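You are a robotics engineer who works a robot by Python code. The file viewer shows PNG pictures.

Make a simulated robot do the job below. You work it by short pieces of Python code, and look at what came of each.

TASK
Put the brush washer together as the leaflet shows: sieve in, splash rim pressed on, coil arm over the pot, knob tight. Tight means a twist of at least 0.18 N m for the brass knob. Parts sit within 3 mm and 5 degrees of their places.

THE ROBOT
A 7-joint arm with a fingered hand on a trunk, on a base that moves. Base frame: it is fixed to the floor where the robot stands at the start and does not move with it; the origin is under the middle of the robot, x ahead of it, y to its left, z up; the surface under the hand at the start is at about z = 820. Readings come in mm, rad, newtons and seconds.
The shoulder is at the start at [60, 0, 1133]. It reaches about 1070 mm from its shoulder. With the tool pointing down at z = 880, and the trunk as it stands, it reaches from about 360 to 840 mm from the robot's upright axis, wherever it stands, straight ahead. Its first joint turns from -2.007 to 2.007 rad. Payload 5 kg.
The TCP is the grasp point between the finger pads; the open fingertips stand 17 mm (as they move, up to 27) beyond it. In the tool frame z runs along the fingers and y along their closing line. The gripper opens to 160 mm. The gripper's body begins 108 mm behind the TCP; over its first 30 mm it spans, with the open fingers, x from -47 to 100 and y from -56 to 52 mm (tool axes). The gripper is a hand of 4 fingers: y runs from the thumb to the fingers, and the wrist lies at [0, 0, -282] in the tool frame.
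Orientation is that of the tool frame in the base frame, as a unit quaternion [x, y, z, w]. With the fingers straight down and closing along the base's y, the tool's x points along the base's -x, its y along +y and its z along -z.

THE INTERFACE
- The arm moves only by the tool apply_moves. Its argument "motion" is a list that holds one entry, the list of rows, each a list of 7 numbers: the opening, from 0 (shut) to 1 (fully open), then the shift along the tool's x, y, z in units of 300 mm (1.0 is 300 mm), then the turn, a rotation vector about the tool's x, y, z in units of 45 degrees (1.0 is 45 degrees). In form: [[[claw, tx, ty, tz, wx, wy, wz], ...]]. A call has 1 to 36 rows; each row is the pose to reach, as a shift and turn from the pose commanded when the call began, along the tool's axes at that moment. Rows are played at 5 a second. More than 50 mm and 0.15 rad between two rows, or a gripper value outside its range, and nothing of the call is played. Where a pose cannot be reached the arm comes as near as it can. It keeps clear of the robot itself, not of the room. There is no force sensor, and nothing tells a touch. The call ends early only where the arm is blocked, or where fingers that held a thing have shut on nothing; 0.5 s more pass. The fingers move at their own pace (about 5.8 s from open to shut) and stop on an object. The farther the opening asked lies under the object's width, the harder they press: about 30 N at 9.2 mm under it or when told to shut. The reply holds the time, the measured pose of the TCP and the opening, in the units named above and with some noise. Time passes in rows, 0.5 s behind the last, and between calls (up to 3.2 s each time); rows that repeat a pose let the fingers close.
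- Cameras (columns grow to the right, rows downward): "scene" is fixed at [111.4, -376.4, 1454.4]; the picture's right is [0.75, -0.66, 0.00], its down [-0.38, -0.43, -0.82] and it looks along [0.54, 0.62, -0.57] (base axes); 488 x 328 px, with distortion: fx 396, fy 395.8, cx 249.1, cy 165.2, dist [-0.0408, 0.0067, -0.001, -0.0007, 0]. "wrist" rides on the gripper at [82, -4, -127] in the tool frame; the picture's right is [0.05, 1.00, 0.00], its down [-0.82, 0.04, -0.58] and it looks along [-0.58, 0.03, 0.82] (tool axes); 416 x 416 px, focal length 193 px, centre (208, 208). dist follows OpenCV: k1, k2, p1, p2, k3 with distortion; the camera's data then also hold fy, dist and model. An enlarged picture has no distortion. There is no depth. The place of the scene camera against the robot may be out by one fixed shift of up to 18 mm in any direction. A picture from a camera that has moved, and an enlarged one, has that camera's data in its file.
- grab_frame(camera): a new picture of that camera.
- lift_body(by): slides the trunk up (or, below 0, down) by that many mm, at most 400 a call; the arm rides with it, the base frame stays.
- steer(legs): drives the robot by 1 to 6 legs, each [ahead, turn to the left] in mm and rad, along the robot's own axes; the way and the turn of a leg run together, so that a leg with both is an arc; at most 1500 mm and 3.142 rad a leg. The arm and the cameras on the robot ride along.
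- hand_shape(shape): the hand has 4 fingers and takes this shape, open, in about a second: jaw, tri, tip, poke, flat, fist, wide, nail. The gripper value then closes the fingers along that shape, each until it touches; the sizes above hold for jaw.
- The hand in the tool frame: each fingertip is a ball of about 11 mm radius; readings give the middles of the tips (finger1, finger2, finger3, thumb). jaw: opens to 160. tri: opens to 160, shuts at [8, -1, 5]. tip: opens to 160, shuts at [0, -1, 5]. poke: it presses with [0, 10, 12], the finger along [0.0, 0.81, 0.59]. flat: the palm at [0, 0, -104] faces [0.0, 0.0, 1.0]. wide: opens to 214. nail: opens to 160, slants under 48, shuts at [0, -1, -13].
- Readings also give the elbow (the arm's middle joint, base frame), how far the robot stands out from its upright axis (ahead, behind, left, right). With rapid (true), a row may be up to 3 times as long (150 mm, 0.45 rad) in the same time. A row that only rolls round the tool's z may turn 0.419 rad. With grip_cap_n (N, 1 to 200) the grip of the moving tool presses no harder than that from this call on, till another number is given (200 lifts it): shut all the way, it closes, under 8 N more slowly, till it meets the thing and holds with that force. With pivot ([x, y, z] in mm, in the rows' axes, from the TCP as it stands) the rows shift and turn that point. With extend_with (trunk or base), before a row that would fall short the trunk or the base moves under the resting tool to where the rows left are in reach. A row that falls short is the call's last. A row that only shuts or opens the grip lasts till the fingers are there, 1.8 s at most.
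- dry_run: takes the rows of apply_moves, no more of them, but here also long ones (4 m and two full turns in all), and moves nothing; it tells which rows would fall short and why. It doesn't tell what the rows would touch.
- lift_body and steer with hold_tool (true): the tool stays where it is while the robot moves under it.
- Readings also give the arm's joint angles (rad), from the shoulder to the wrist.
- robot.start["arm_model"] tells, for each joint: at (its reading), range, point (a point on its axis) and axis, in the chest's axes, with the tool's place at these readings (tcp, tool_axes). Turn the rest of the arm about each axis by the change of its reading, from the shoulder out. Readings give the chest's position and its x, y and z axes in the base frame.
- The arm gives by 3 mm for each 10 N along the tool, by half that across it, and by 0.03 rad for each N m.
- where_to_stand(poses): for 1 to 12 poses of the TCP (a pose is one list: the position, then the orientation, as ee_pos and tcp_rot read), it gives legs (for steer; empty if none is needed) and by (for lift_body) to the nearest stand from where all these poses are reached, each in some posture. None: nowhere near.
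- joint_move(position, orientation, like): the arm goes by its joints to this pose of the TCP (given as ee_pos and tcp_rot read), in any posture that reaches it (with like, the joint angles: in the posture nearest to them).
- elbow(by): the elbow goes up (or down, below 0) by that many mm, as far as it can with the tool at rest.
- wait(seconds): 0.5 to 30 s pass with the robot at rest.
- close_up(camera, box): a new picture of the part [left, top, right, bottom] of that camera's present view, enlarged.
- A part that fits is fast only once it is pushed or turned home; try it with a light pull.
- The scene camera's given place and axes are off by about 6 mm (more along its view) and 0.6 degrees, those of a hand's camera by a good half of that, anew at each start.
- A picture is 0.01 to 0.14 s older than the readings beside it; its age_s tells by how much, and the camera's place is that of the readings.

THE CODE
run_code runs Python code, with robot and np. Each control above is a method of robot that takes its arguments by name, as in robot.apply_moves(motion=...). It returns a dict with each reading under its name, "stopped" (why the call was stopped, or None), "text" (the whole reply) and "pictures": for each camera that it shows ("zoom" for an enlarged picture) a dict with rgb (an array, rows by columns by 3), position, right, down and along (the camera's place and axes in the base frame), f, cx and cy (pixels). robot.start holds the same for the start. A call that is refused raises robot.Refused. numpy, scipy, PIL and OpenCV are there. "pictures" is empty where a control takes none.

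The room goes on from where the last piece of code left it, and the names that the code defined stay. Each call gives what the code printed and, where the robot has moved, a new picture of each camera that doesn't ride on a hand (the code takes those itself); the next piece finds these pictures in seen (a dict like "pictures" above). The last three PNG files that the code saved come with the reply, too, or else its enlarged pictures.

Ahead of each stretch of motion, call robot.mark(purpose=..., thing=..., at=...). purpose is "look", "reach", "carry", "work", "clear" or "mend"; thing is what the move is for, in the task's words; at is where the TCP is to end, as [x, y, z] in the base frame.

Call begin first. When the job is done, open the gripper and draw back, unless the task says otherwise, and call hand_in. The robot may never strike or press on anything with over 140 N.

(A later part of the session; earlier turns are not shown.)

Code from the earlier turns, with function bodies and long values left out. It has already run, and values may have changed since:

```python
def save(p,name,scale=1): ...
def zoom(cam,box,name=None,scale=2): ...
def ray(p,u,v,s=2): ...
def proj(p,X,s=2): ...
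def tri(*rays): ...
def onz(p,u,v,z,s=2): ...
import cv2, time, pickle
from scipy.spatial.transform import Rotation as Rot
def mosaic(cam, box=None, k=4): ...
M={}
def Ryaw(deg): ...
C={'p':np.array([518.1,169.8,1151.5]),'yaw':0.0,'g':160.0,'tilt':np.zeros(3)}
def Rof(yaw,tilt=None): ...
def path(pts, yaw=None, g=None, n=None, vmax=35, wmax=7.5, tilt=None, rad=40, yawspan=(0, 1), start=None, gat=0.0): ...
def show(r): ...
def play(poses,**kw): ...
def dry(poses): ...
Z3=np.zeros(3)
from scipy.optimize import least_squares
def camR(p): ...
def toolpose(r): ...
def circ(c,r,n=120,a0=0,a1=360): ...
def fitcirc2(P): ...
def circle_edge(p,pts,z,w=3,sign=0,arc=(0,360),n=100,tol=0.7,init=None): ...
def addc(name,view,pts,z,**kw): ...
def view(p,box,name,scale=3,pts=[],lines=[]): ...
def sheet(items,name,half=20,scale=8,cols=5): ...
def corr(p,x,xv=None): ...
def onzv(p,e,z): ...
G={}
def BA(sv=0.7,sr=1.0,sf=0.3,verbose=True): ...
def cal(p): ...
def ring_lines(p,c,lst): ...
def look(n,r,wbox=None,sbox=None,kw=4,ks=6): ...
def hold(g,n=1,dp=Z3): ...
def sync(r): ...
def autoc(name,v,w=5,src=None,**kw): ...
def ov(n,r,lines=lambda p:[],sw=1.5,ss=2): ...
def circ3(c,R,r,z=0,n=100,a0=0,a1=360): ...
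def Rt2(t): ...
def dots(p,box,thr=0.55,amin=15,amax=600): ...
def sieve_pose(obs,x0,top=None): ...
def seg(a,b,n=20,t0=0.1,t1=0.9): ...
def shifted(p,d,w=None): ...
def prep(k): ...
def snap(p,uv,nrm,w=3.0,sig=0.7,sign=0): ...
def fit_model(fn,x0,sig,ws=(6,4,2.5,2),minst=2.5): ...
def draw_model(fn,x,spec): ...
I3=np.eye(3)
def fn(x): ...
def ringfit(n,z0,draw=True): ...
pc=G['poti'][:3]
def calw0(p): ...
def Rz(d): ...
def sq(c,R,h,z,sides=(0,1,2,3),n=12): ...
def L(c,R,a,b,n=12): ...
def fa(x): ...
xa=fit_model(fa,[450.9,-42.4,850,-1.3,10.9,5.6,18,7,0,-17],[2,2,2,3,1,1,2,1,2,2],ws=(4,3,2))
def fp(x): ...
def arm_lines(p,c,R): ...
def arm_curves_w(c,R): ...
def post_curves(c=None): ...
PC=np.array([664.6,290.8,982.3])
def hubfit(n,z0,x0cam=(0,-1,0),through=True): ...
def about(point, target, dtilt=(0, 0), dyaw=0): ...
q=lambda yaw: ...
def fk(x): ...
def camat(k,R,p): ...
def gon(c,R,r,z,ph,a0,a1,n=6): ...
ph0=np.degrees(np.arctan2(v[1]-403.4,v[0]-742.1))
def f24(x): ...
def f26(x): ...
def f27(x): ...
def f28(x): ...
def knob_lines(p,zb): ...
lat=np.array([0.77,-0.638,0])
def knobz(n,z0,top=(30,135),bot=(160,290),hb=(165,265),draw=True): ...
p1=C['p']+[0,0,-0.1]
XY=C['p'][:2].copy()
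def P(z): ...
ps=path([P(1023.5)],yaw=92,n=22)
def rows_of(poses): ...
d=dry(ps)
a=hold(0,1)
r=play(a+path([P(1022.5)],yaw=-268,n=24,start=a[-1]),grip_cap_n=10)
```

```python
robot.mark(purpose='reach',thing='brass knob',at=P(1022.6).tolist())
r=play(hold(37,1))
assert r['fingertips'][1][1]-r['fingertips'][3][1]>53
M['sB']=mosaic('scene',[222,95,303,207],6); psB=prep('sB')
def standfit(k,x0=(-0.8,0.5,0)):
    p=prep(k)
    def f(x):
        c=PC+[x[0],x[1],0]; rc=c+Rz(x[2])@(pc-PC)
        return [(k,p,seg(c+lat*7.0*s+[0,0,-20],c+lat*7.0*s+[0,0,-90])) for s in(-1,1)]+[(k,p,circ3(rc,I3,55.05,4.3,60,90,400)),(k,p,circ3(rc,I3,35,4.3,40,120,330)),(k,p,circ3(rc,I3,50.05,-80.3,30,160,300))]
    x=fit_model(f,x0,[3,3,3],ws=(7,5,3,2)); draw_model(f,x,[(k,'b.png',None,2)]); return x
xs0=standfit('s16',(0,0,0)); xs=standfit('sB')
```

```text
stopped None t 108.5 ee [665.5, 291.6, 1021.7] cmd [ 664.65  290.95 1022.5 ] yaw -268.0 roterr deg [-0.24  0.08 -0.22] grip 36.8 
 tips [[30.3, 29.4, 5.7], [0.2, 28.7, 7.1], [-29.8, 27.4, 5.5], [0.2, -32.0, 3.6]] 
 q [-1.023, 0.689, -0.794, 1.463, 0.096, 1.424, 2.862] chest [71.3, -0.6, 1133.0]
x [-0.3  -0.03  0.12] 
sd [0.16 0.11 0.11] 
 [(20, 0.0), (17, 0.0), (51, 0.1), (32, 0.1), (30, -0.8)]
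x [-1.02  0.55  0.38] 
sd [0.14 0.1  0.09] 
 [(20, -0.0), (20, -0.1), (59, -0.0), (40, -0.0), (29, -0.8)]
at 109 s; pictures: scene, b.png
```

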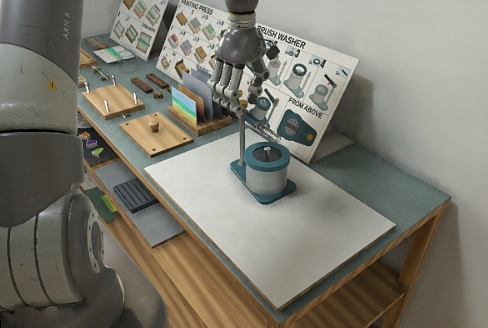

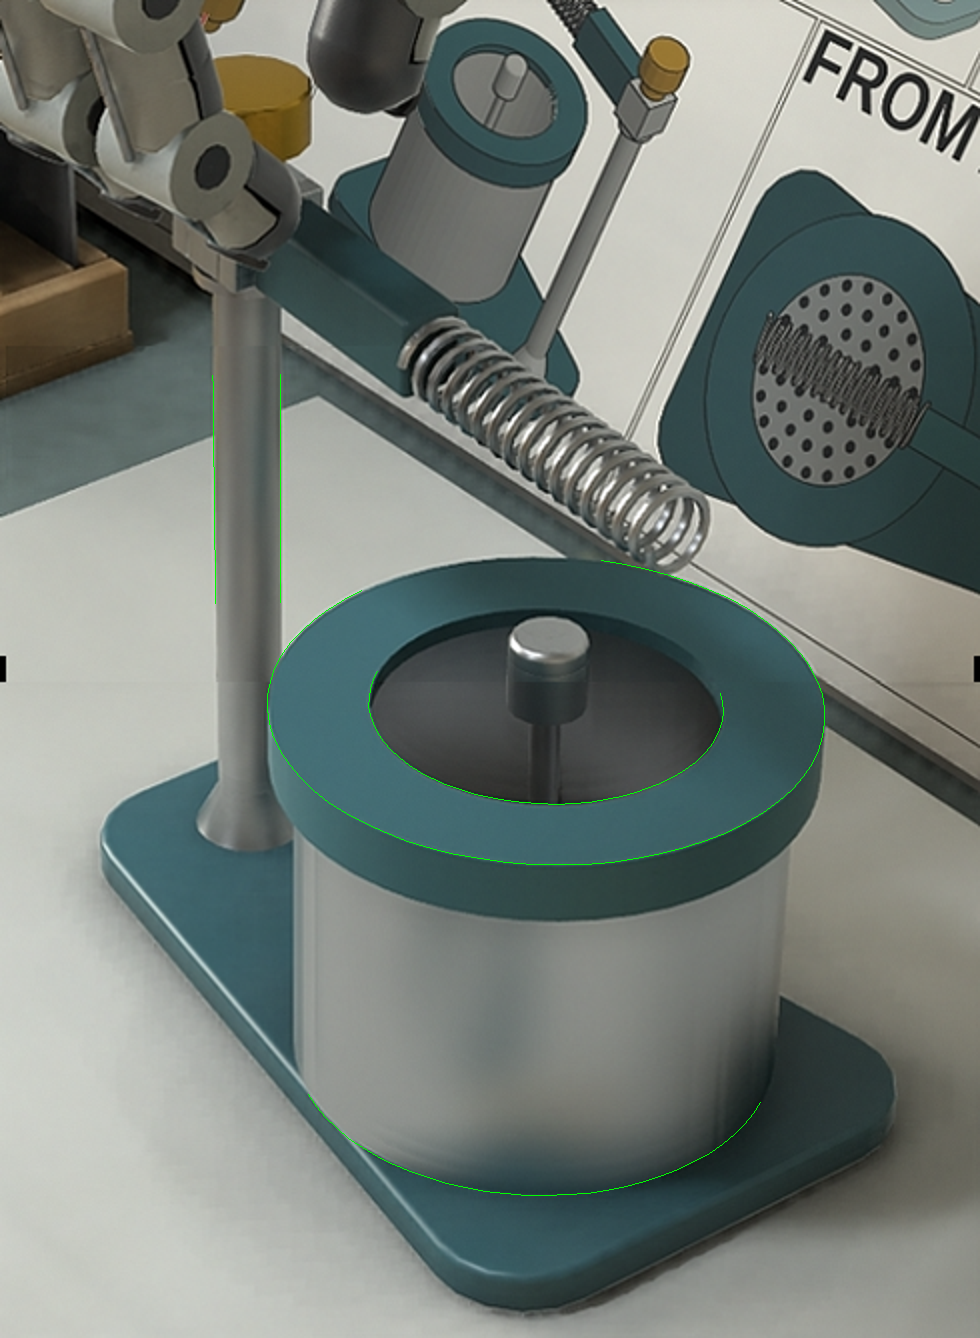

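```python
def knob_tool(k,z0=-0.3,draw=False):
    t=camat(k,Ryaw(76),np.zeros(3)); best=None
    # silhouette by colour
    im=np.asarray(t['rgb'],float); m=((im[...,0]-im[...,2])>0.42*im[...,0]+6).astype(np.uint8); m=cv2.morphologyEx(m,cv2.MORPH_OPEN,np.ones((5,5)))
    n,lab,st,ce=cv2.connectedComponentsWithStats(m); u=proj(t,[0,0,0],1).astype(int); m=(lab==lab[u[1],u[0]]).astype(np.uint8)
    cs=max(cv2.findContours(m,cv2.RETR_EXTERNAL,cv2.CHAIN_APPROX_NONE)[0],key=len)[:,0]+.5
    def res(x):
        out=[]
        for zz,a0,a1 in((-0.5,5,148),(-11.6,195,260)):
            Q=onzv(t,cs,x[2]+zz)[:,:2]-x[:2]; Q0=onzv(t,cs,zz)[:,:2]; sel=(np.degrees(np.arctan2(Q0[:,1],Q0[:,0]))-a0)%360<a1-a0
            a=np.degrees(np.arctan2(Q[:,1],Q[:,0])); d=(a-ph0-x[3])%(360/14)-180/14
            out.append((np.linalg.norm(Q,axis=1)*np.cos(np.radians(d))-13.45*np.cos(np.pi/14))[sel]/0.1)
        return np.concatenate(out+[np.full(10,(x[2]-z0)/1.5)])
    s=min((least_squares(res,[0,0,z0,p],loss='cauchy') for p in(-9,0,9)),key=lambda s:s.cost); x=s.x
    print(k,'knob top in tool',Ryaw(76).T@x[:3],'phase',round((x[3]+180/14)%(360/14)-180/14,1),'med',round(float(np.median(np.abs(s.fun))),2)); return x
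for k in('w26','w29','w30','w31','w32','w33'): knob_tool(k)
AX=np.array([663.9,291.5])
def screw(yaw,z,n,off=(0.4,2.0),g=None,start=None):
    st=start if start is not None else (C['p'],C['yaw'],C['g'],C['tilt'])
    o=lambda y:(Ryaw(y)@np.array([*off,0.]))
    ps=path([np.r_[AX,z+1e-4]],yaw=yaw,n=n,g=g,start=(st[0]+o(st[1]),*st[1:]))
    return [(p-o(y),y,gg,t) for p,y,gg,t in ps]
```

```text
w26 knob top in tool [ 0.31  0.21 -0.91] phase 1.5 med 0.56
w29 knob top in tool [ 1.24 -0.52 -1.76] phase 2.0 med 0.8
w30 knob top in tool [-0.38 -0.87 -0.65] phase 2.2 med 0.65
w31 knob top in tool [ 1.06 -0.36 -1.97] phase -0.1 med 1.51
w32 knob top in tool [0.35 0.8  0.03] phase 1.5 med 1.43
w33 knob top in tool [-1.76  1.54  2.68] phase 3.6 med 0.61
at 109 s; pictures: none, as the robot has not moved
```

```python
r=play(screw(92,1022.5,22,off=(0.4,1.2)))
robot.mark(purpose='work',thing='brass knob',at=[*AX,1021.5])
a=hold(0,1)
r=play(a+screw(-268,1021.5,24,off=(0.4,1.8),start=a[-1]))
look(34,r,[140,130,280,270],[222,95,303,207],kw=6)
xs=standfit('s34')
view(M['s34'],(30,0,380,300),'b.png',3.5,lines=ring_lines(cal(M['s34']),PC+np.r_[xs[:2]-xs0[:2],0],[(PC[2]+18.65,7.6)])); save(M['w34'],'a.png',1.2)
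```

```text
stopped None t 113.2 ee [667.9, 293.8, 1022.3] cmd [ 665.09  291.94 1022.5 ] yaw 92.0 roterr deg [-0.24 -0.25 -0.06] grip 37.1 
 tips [[30.3, 29.4, 5.7], [0.2, 28.7, 7.1], [-29.6, 28.8, 6.7], [0.2, -32.0, 3.6]] 
 q [-0.129, 0.618, 0.548, 1.461, -0.728, 1.367, -2.831] chest [71.4, -0.5, 1133.0]
stopped None t 120.2 ee [667.5, 292.7, 1020.9] cmd [ 665.68  291.96 1021.5 ] yaw -268.0 roterr deg [ 0.08  0.08 -0.06] grip 9.4 
 tips [[30.3, 0.3, 5.0], [0.1, 25.5, 7.5], [-29.8, 4.4, 3.9], [0.3, -19.3, 4.0]] 
 q [-1.002, 0.686, -0.764, 1.457, 0.087, 1.415, 2.873] chest [71.5, -0.7, 1133.9]
cam in tool [  83.02   -4.4  -128.03]
x [-1.15  0.48  0.37] 
sd [0.14 0.1  0.09] 
 [(20, 0.0), (20, 0.1), (59, 0.0), (40, -0.0), (28, -0.8)]
at 120 s; pictures: scene, b.png, a.png
```

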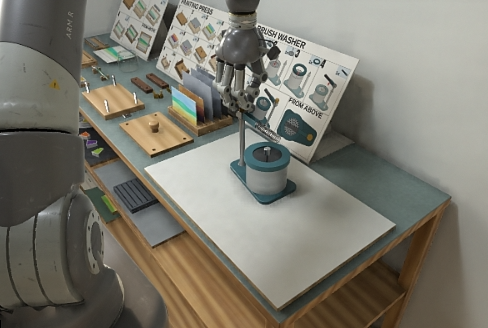

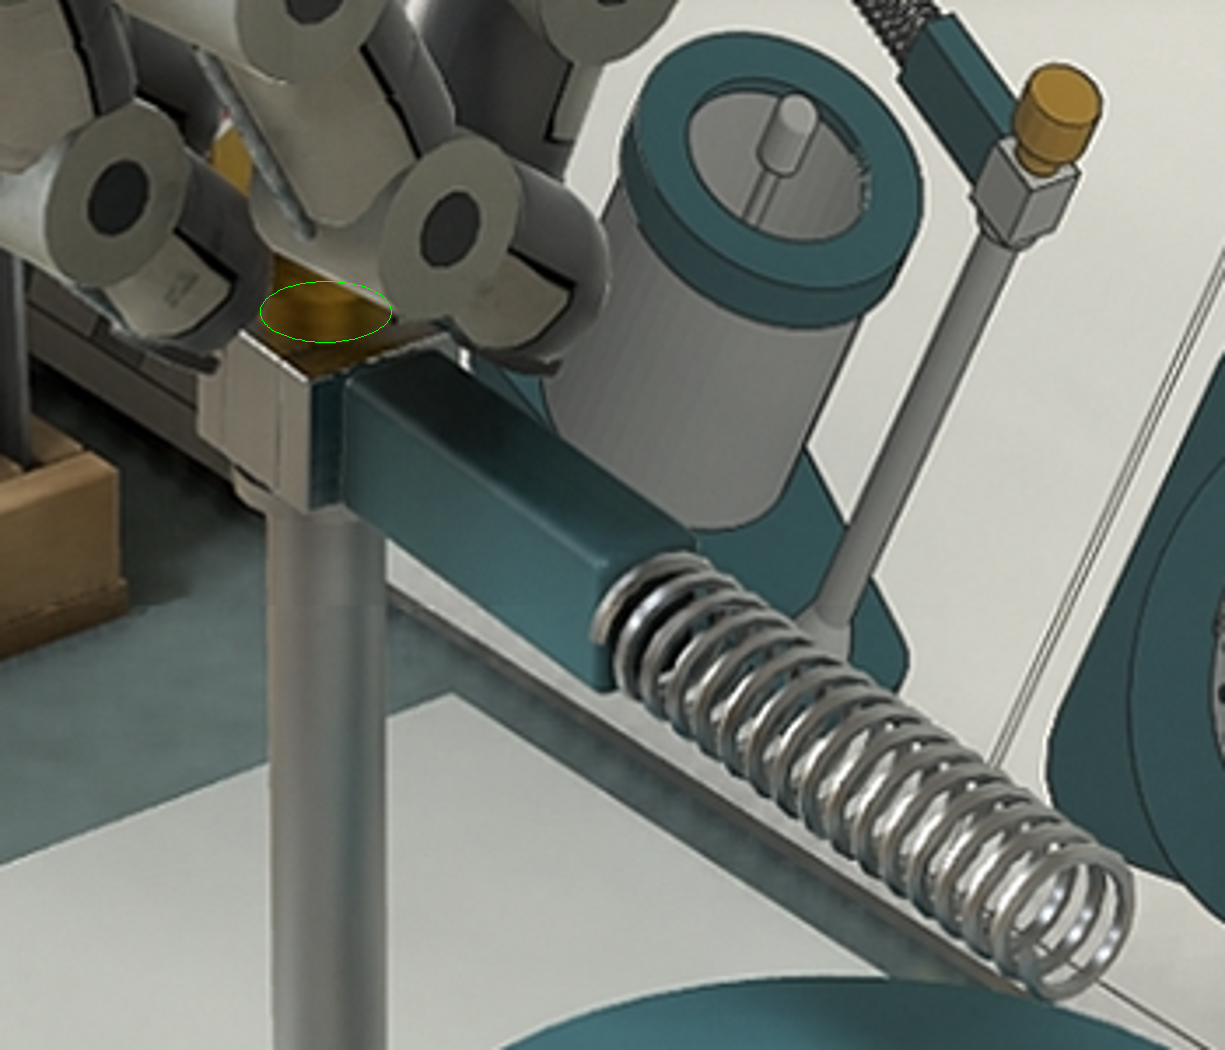

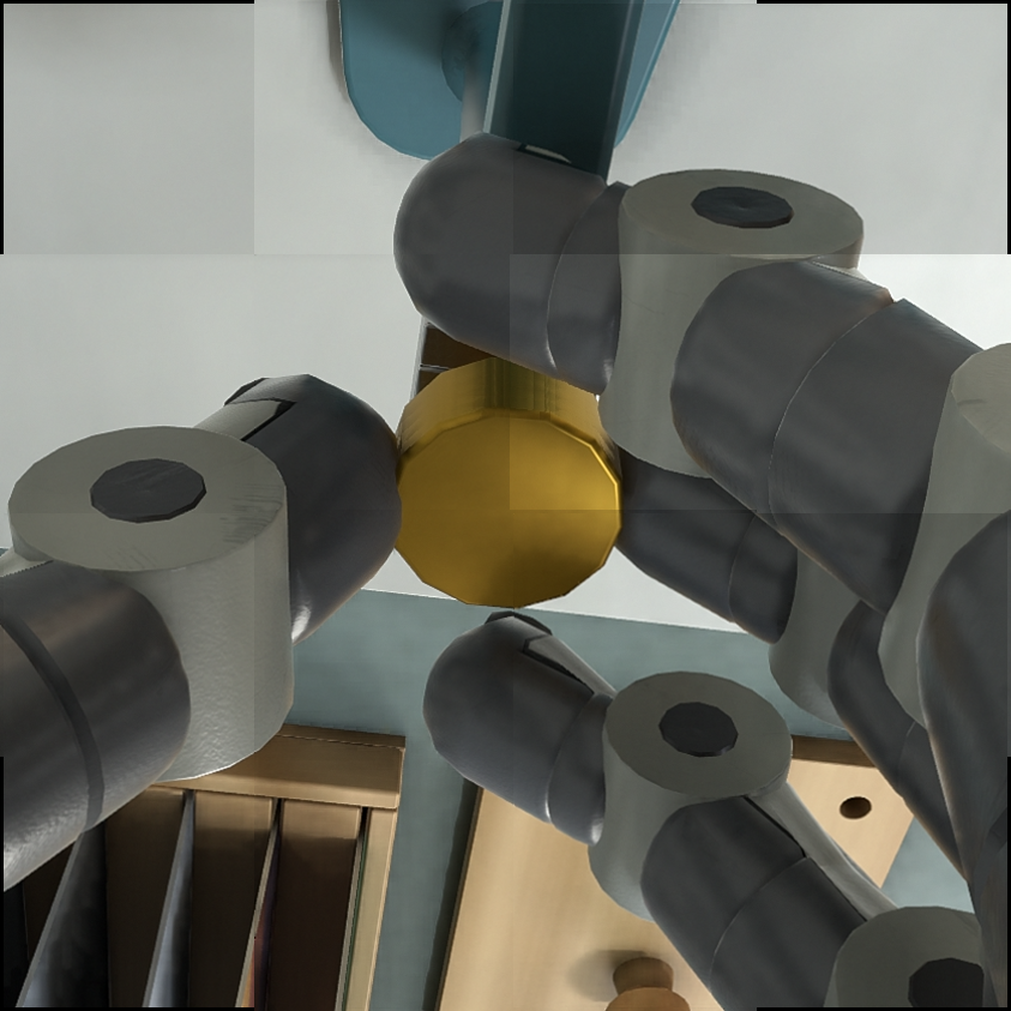

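```python
robot.mark(purpose='reach',thing='brass knob',at=[*AX,1021.7])
r=play(hold(39,1))
assert r['fingertips'][1][1]-r['fingertips'][3][1]>53
r=play(screw(92,1021.7,22,off=(0.4,-1.0)))
look(35,r,[140,0,280,270],[222,95,303,207],kw=6)
dP=np.r_[xs[:2]-xs0[:2],0]; PC2=PC+dP; pc2=PC2+Rz(xs[2]-xs0[2])@(pc-PC)
pw,psn=prep('w35'),prep('s35')
def f35(x):
    c=PC2+x[:3]; R=Rt2(x[3:5])@Rz(-94.15+x[5]); w=shifted(pw,x[6:9],x[9:12])
    cur=[L(c,R,[14,6.9,-1],[60,6.9,-1]),L(c,R,[14,-6.9,-1],[60,-6.9,-1])]+sq(c,R,10.85,0,(0,))
    cur+=[circ3(pc2,I3,55.05,4.3,30,-30,55),circ3(pc2,I3,55.05,4.3,30,112,200),circ3(pc2,I3,35,4.3,20,110,200),seg(G['b_nl'],G['b_fl'],20,0.62,0.85)]
    o=[('w35',w,s) for s in cur]
    o+=[('s35',psn,s) for s in[L(c,R,[20,6.7,-.3],[60,6.7,-.3]),L(c,R,[14,-6.7,-17.4],[60,-6.7,-17.4]),L(c,R,[-10.85,-10.85,-18],[10.85,-10.85,-18]),L(c,R,[-10.85,-10.85,-18],[-10.85,-10.85,-10])]]
    return o
x35=fit_model(f35,[0,0,18.3,2,0,-1,0,0,0,0,0,0],[.4,.4,.4,2,1,3,1.5,1.5,1.5,1.5,1.5,1.5],ws=(10,8,6,4,2.5,2))
draw_model(f35,x35,[('w35','a.png',None,1),('s35','b.png',(30,0,380,300),3.5)])
```

```text
stopped None t 121.7 ee [666.6, 292.3, 1020.6] cmd [ 665.68  291.96 1021.5 ] yaw -268.0 roterr deg [ 0.08 -0.08  0.11] grip 38.3 
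 tips [[30.3, 30.3, 7.5], [-0.1, 30.5, 6.1], [-29.9, 29.4, 5.2], [-0.7, -31.6, 4.0]] 
 q [-1.004, 0.684, -0.764, 1.461, 0.089, 1.414, 2.873] chest [71.3, -0.6, 1133.9]
stopped None t 126.5 ee [664.6, 293.1, 1021.7] cmd [ 662.89  291.86 1021.7 ] yaw 92.0 roterr deg [-0.16 -0.33 -0.06] grip 38.4 
 tips [[30.3, 30.3, 7.5], [0.2, 30.4, 6.0], [-29.9, 29.4, 5.2], [-0.7, -31.6, 4.0]] 
 q [-0.131, 0.611, 0.543, 1.475, -0.717, 1.351, -2.822] chest [70.7, 0.1, 1133.3]
cam in tool [  82.94   -4.21 -126.34]
x [-0.31 -0.68 18.83  2.06 -1.01 -0.91 -0.92  0.04  1.15 -1.64  1.5  -1.44] 
sd [0.21 0.14 0.28 0.53 0.77 0.24 0.35 0.17 0.14 0.67 1.49 1.52] 
 [(7, 1.2), (1, -0.8), (12, 0.0), (30, -0.0), (19, 0.2), (19, -0.2), (14, -0.1), (12, 1.4), (12, -0.6), (12, -0.4), (11, -0.1)]
at 126 s; pictures: scene, a.png, b.png
```

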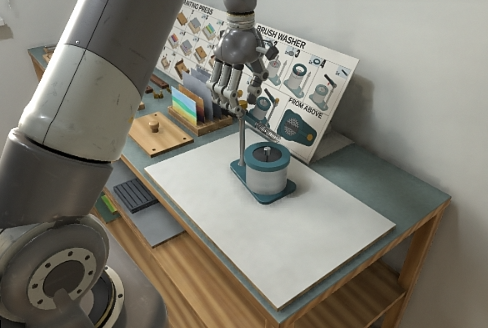

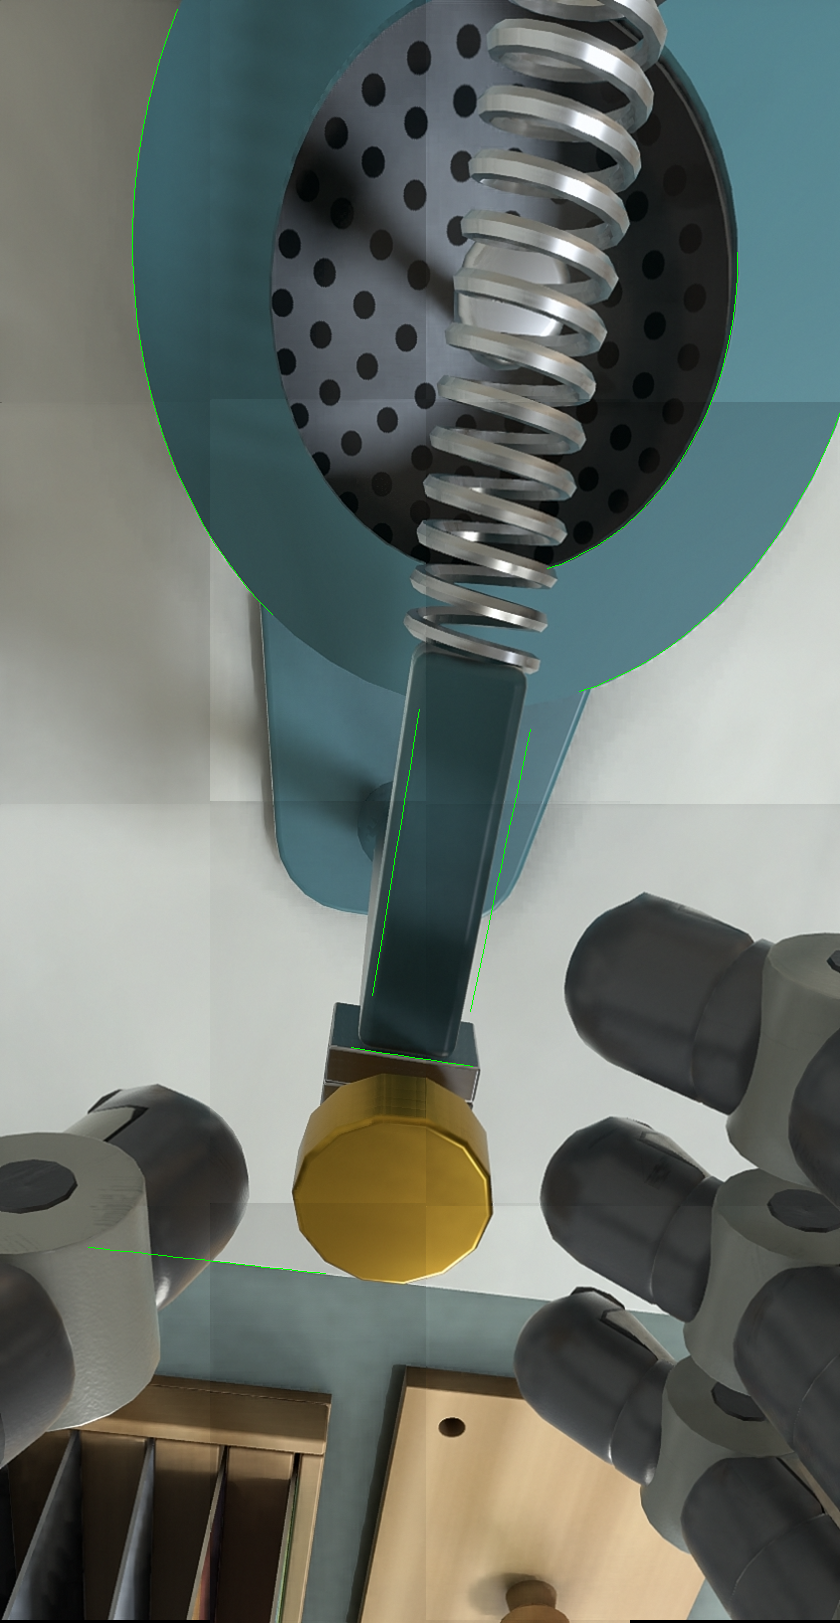

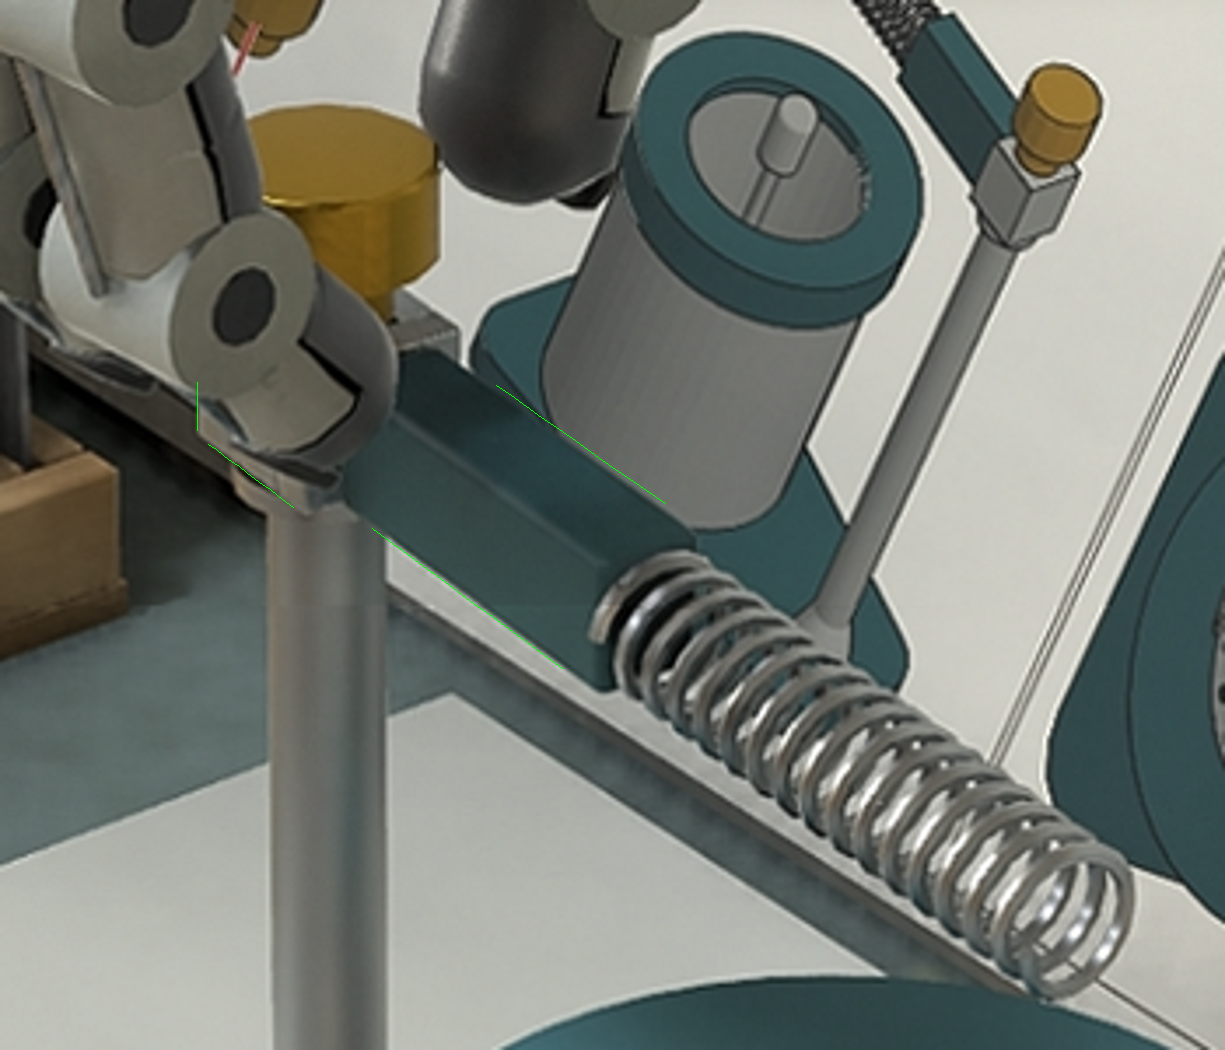

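```python
def f35(x):
    c=PC2+x[:3]; R=Rt2(x[3:5])@Rz(-94.15+x[5]); w=shifted(pw,x[6:9],x[9:12])
    cur=[L(c,R,[14,6.9,-1],[60,6.9,-1]),L(c,R,[14,-6.9,-1],[60,-6.9,-1])]+sq(c,R,10.85,0,(0,))+[L(c,R,[10.85,s*10.85,0],[10.85,s*10.85,-18]) for s in(1,-1)]+[L(c,R,[10.85,s*10.85,-17.7],[10.85,s*8.3,-17.7],5) for s in(1,-1)]
    cur+=[circ3(pc2,I3,55.05,4.3,30,-20,55),circ3(pc2,I3,55.05,4.3,30,112,200),circ3(pc2,I3,35,4.3,20,110,200),seg(G['b_nl'],G['b_fl'],20,0.42,0.55)]
    cur+=[circ3(PC2+[0,0,x[12]],I3,13.27,19.6,40,-5,165),circ3(PC2+[0,0,x[12]],I3,13.27,8.3,40,200,335)]
    o=[('w35',w,s) for s in cur]
    o+=[('s35',psn,s) for s in[L(c,R,[20,6.55,-.45],[60,6.55,-.45]),L(c,R,[14,-6.55,-17.4],[60,-6.55,-17.4]),L(c,R,[-10.85,-10.85,-17.8],[10.85,-10.85,-17.8]),L(c,R,[-10.85,-10.85,-18],[-10.85,-10.85,-14]),L(c,R,[-2,10.85,0],[10.85,10.85,0]),circ3(PC2+[0,0,x[12]],I3,13.1,19.8,25,-20,85),circ3(PC2+[0,0,x[12]],I3,13.25,8.3,15,250,320)]]
    return o
x35=fit_model(f35,[0.6,-0.6,18.6,2,0,-1.5,-1.3,0,1,-1,1,-1,18.7],[.8,.8,.5,2,2,3,1.5,1.5,1.5,1.5,1.5,1.5,1],ws=(10,8,6,4,2.5,2))
draw_model(f35,x35,[('w35','a.png',(250,600,600,1300),2),('s35','b.png',(30,0,380,300),3.5)])
```

```text
x [ 0.35 -0.54 18.42  3.33 -0.46 -0.28 -1.36  0.08  0.93 -1.71 -0.11  0.66
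 18.86] 
sd [0.09 0.1  0.15 0.24 0.39 0.11 0.25 0.11 0.15 0.46 1.13 1.11 0.09] 
 [(12, 0.0), (12, 0.1), (12, 0.3), (12, -0.3), (12, -0.1), (5, 0.3), (4, -0.2), (30, -0.5), (20, -0.1), (19, -0.3), (20, -0.1), (40, 0.1), (40, -0.2), (12, 0.3), (12, -0.9), (12, 0.0), (12, -0.1), (12, 0.5), (25, -0.1), (15, 0.2)]
at 126 s; pictures: a.png, b.png
```

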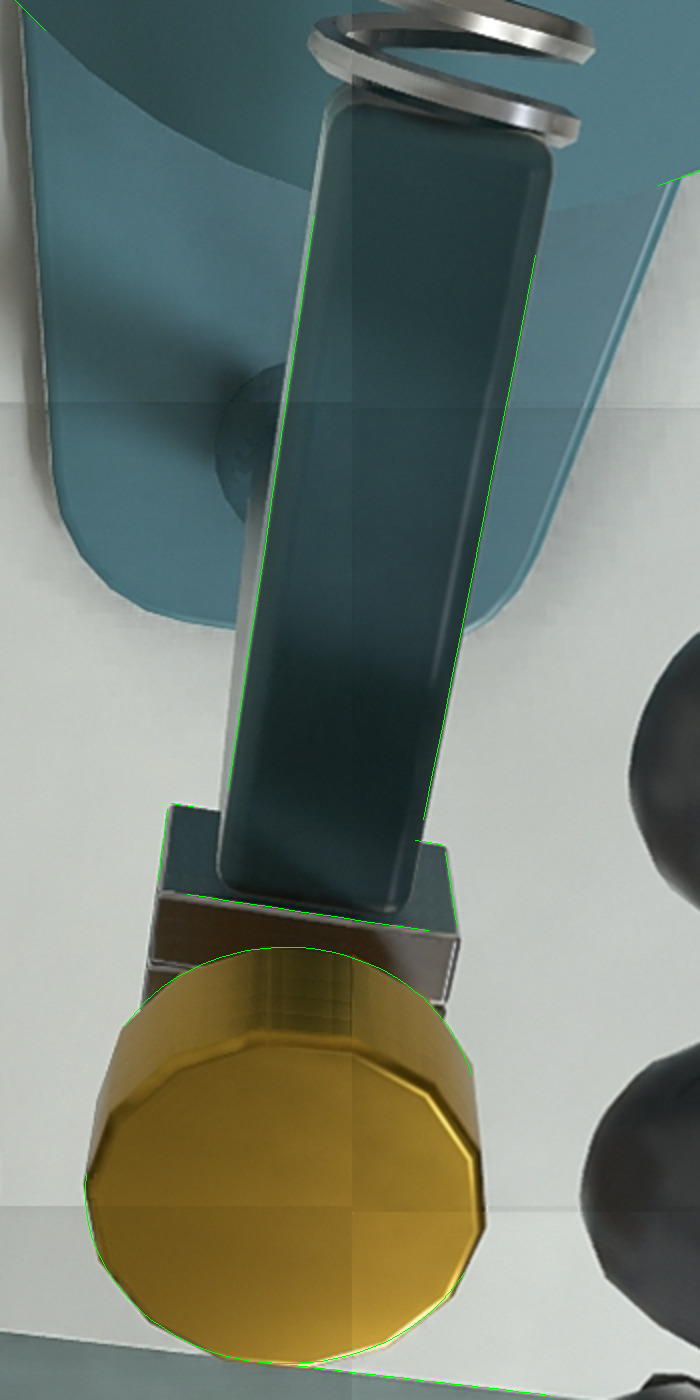

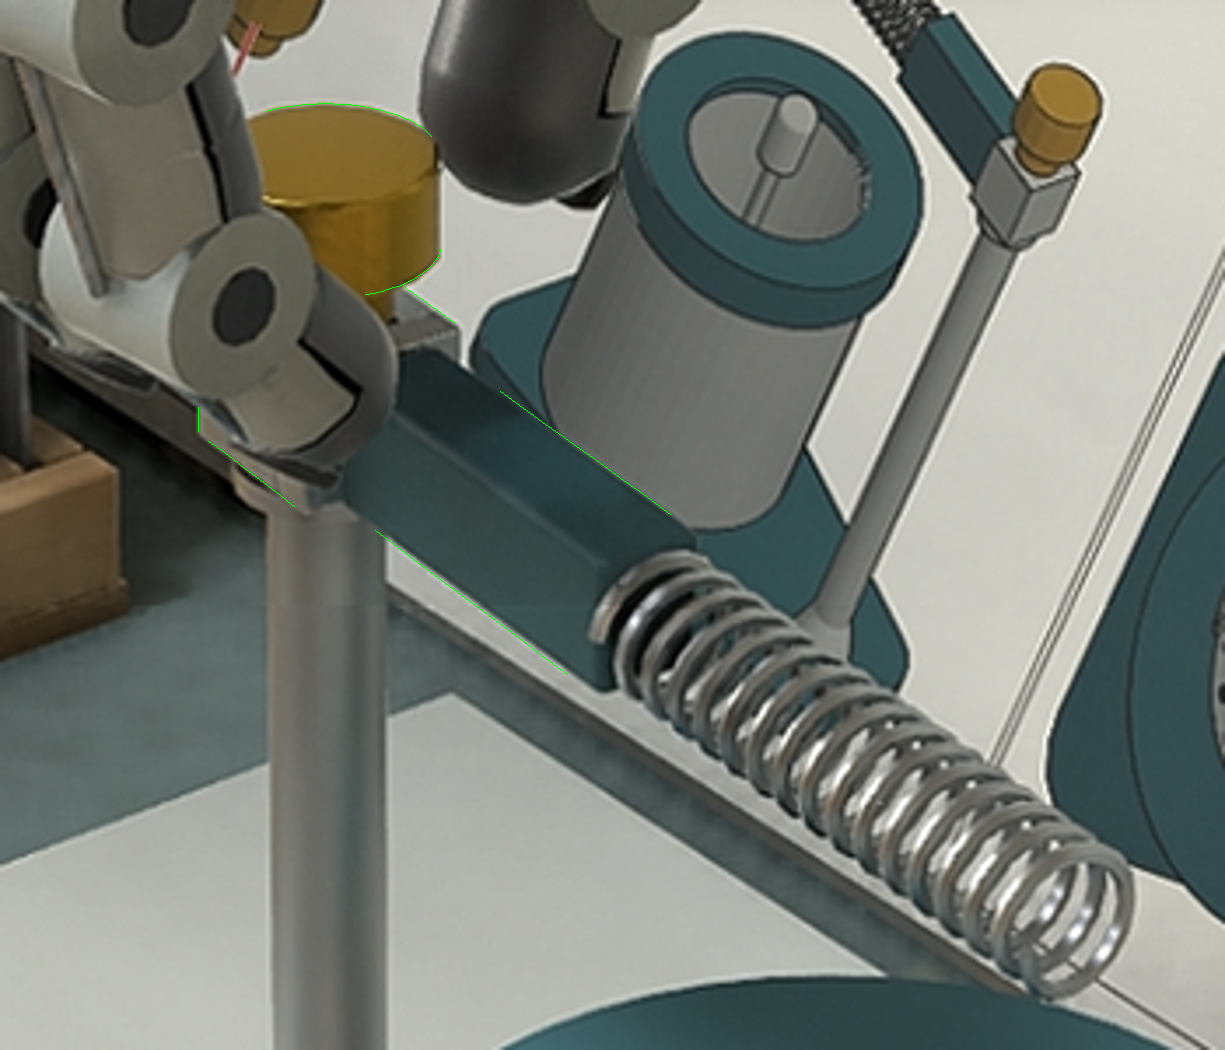

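```python
robot.mark(purpose='work',thing='brass knob',at=[*AX,1021.2])
a=hold(0,1)
r=play(a+screw(-85,1021.2,14,off=(0.4,-1.0),start=a[-1]),grip_cap_n=16)
look(36,r,[140,130,280,270],[222,95,303,207],kw=6)
xs=standfit('s36')
view(M['s36'],(30,0,380,300),'b.png',3.5,lines=ring_lines(cal(M['s36']),PC+np.r_[xs[:2]-xs0[:2],0],[(PC[2]+18.3,7.6)])); save(M['w36'],'a.png',1.2)
```

```text
stopped None t 131.5 ee [665.1, 292.9, 1021.3] cmd [ 664.93  291.19 1021.2 ] yaw -85.0 roterr deg [-0.08 -0.08 -0.46] grip 10.1 
 tips [[29.6, -2.2, 2.7], [-1.0, 24.0, 7.6], [-30.0, 1.2, 2.7], [-0.3, -20.4, 3.0]] 
 q [-0.529, 0.559, -0.037, 1.47, -0.349, 1.309, 0.044] chest [71.0, 0.5, 1133.3]
cam in tool [  83.21   -4.05 -126.13]
x [ 2.98  3.03 -1.61] 
sd [0.13 0.1  0.08] 
 [(20, -0.1), (20, -0.0), (59, 0.0), (39, 0.0), (30, -0.7)]
at 132 s; pictures: scene, b.png, a.png
```

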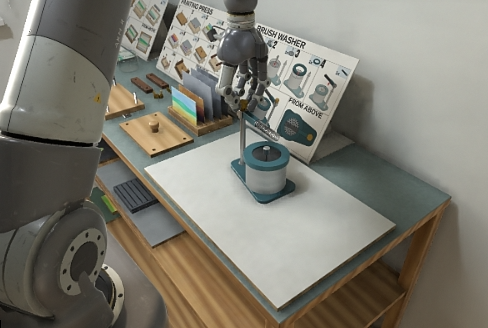

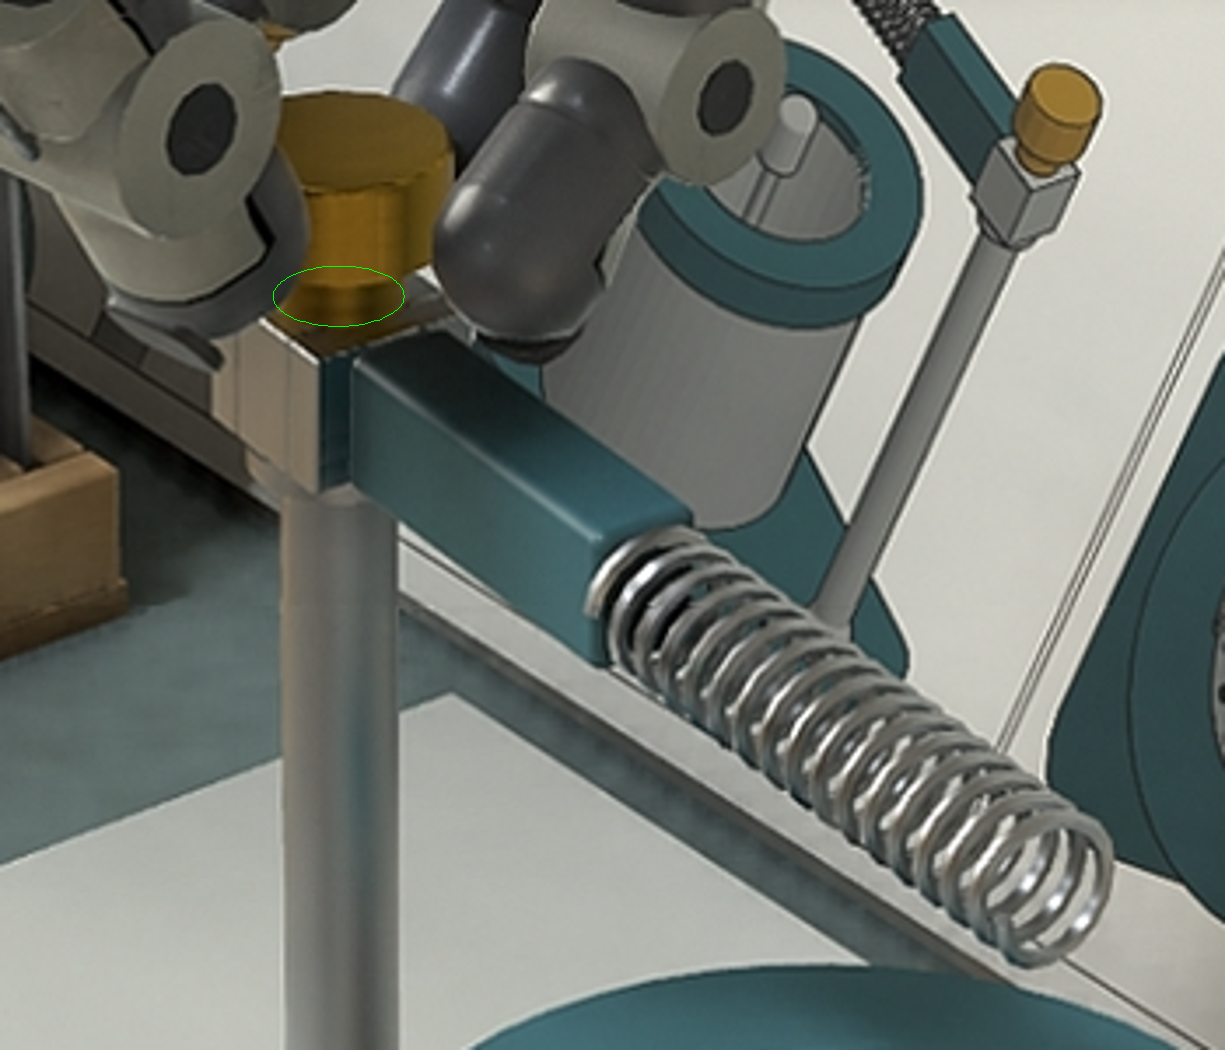

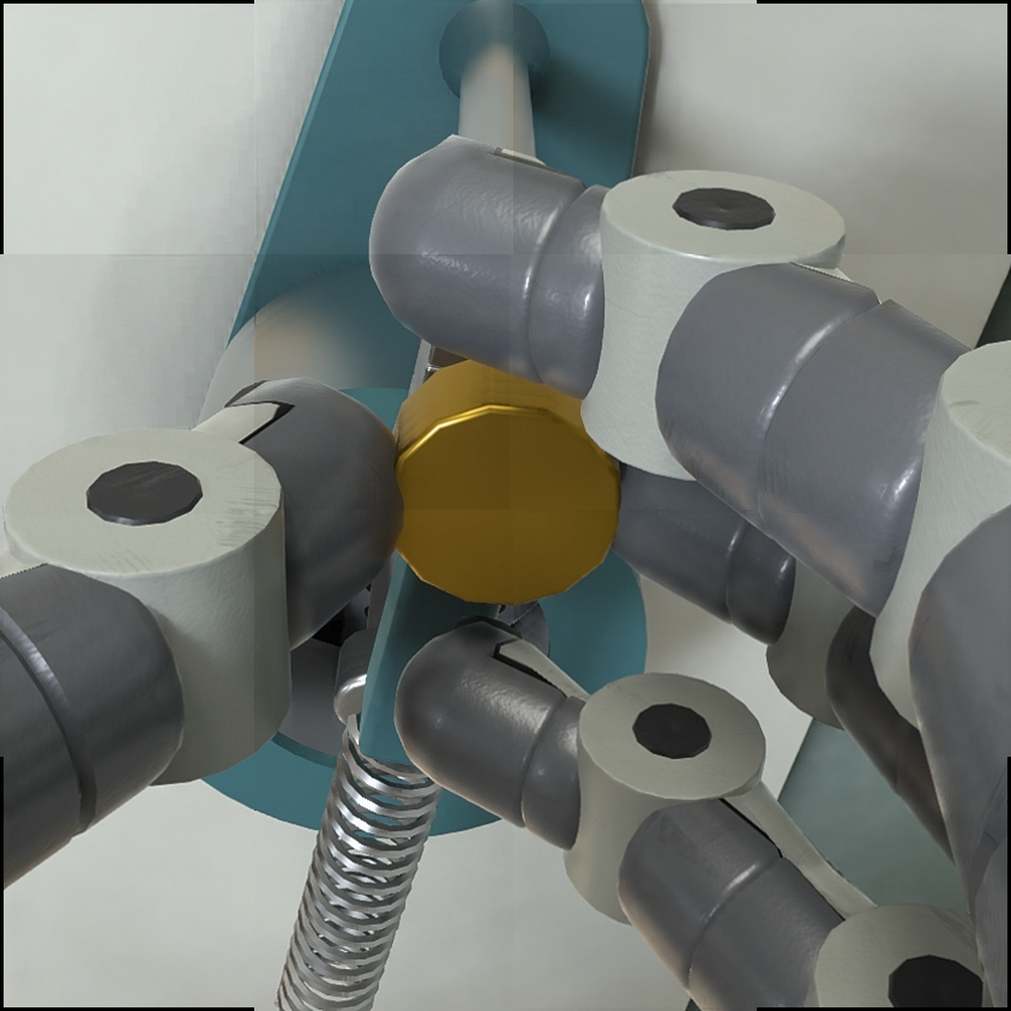

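```python
def knob_edge(k,y0,z0=-0.5,show_=False):
    t=camat(k,Ryaw(76),np.zeros(3)); best=None
    import io,contextlib
    for p0 in np.arange(-12,13,4):
        def f(x): return [(k,t,s) for s in gon(x[:3],I3,13.5,-0.5,(ph0+p0,x[3]-p0),5,150,8)+gon(x[:3],I3,12.95,0,(ph0+p0,x[3]-p0),200,310,8)[:0]+gon(x[:3],I3,13.5,-11.7,(ph0+p0,x[3]-p0),268,325,8)]
        with contextlib.redirect_stdout(io.StringIO()): x=fit_model(f,[*(Ryaw(76)@[0.5,y0,-z0]),p0],[2,2,0.3,10],ws=(8,5,3,2),minst=1)
        c=0
        for kk,p,Pn in f(x):
            uv=proj(p,Pn,1); tt=np.gradient(uv,axis=0); n=np.c_[tt[:,1],-tt[:,0]]; n/=np.linalg.norm(n,axis=1)[:,None]; e,st=snap(p,uv,n,3); c+=np.minimum(np.abs(((uv-e)*n).sum(1)),1.5).mean()
        c/=len(f(x))
        if best is None or c<best[0]: best=(c,x)
    x=best[1]; o=Ryaw(76).T@x[:3]; ph=(x[3]+180/14)%(360/14)-180/14; print(k,'knob in tool',o,'phase %.1f res %.2f'%(ph,best[0])); return o,ph
for k,y0 in(('w26',.5),('w30',-.7),('w32',.7),('w33',1.5),('w34',3.2),('w35',-1),('w36',3)): knob_edge(k,y0)
# helix model of the coil, calibrated where the arm lay on the board
view(M['s36'],(250,190,370,290),'a.png',9); view(M['sA'],(340,10,460,110),'b.png',9); view(M['s35'],(250,190,370,290),'c.png',9)
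```

```text
w26 knob in tool [ 0.17  0.24 -0.84] phase 1.1 res 0.57
w30 knob in tool [ 0.21 -0.95 -1.6 ] phase 1.7 res 0.42
w32 knob in tool [0.04 0.98 0.14] phase 2.6 res 0.59
w33 knob in tool [ 0.22  1.43 -0.04] phase 3.6 res 0.37
w34 knob in tool [ 0.36  2.93 -0.11] phase 4.5 res 0.36
w35 knob in tool [ 0.32 -0.62  0.35] phase 4.0 res 0.67
w36 knob in tool [0.69 2.65 0.03] phase 5.3 res 0.51
at 132 s; pictures: a.png, b.png, c.png
```

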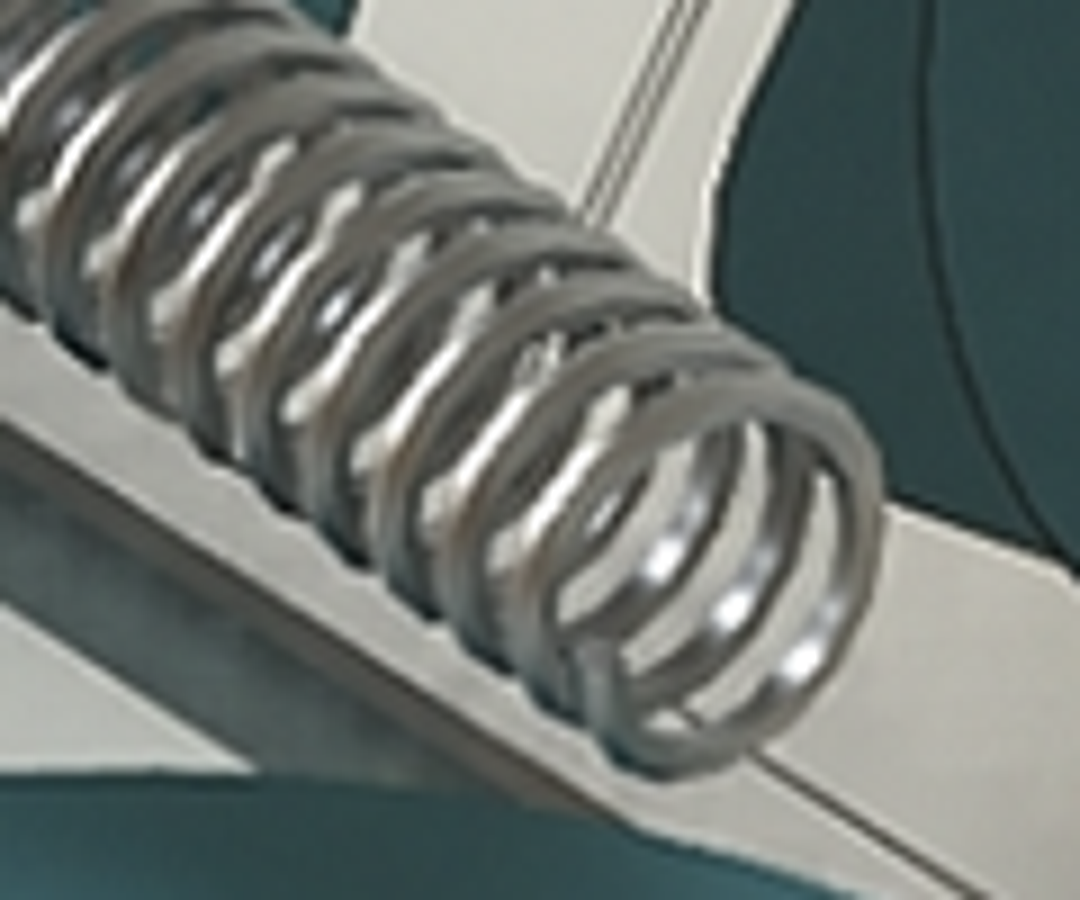

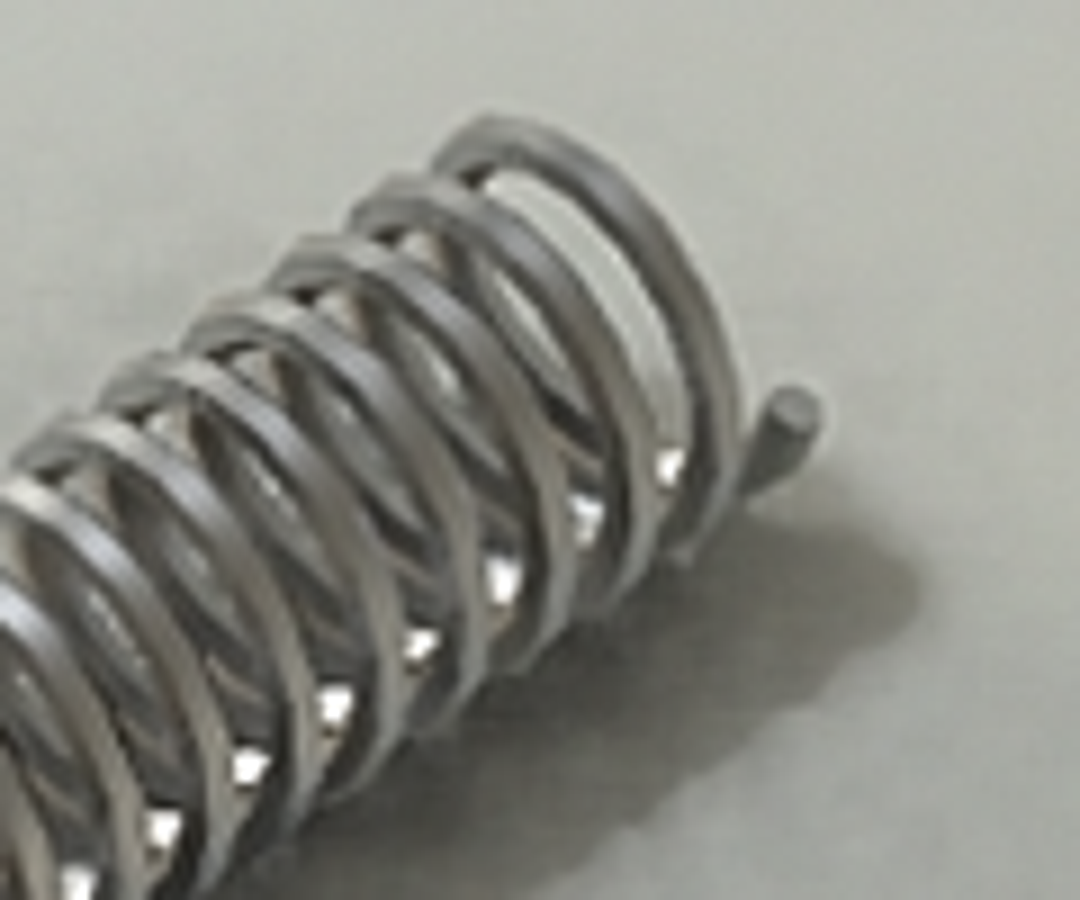

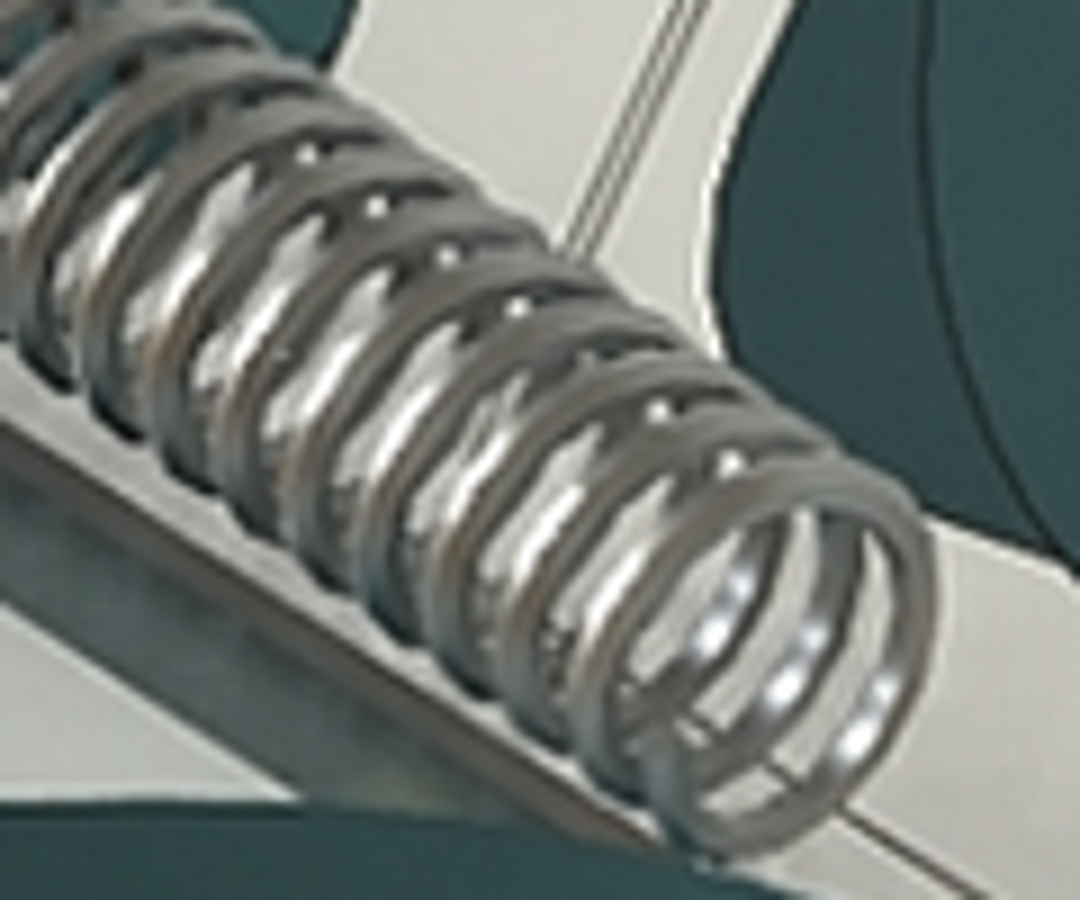

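```python
we=Rz(xa[3]).T@(onz(cal(M['sA']),340+790/9,10+410/9,840.95,1)-xa[:3]); print(we)
def armang(k,uv,xs):
    dP=np.r_[xs[:2]-xs0[:2],0]; dy=xs[2]-xs0[2]
    def f(a):
        R=Rz(-94.4+dy+a[0])@Rot.from_euler('y',a[1],degrees=True).as_matrix()
        return proj(cal(M[k]),PC+dP+[0.2,-0.16*a[1],18+0.17*a[1]]+R@we,1)-uv
    a=least_squares(f,[0,1]).x; print(k,'yaw to stand %.2f droop %.2f'%tuple(a)); return a
armang('s35',np.array([250+660/9,190+730/9]),np.array([-1.15,0.48,0.37]))
armang('s36',np.array([250+595/9,190+643/9]),xs)
tpl=np.asarray(M['s36']['rgb'][228:278,305:350],np.uint8); uv36=np.array([250+595/9,190+643/9])
def coilend(k):
    m=cv2.matchTemplate(np.asarray(M[k]['rgb'],np.uint8),tpl,cv2.TM_CCOEFF_NORMED); m=cv2.resize(m,None,fx=4,fy=4,interpolation=cv2.INTER_CUBIC); _,v,_,l=cv2.minMaxLoc(m)
    return uv36+(np.array(l)+.5)/4-.5-[305,228]
armang('s35',coilend('s35'),np.array([-1.15,0.48,0.37]))
```

```text
[136.84  -7.43  -8.99]
s35 yaw to stand -0.38 droop 2.78
s36 yaw to stand -0.48 droop 1.42
s35 yaw to stand -0.67 droop 2.42
at 132 s; pictures: none, as the robot has not moved
```

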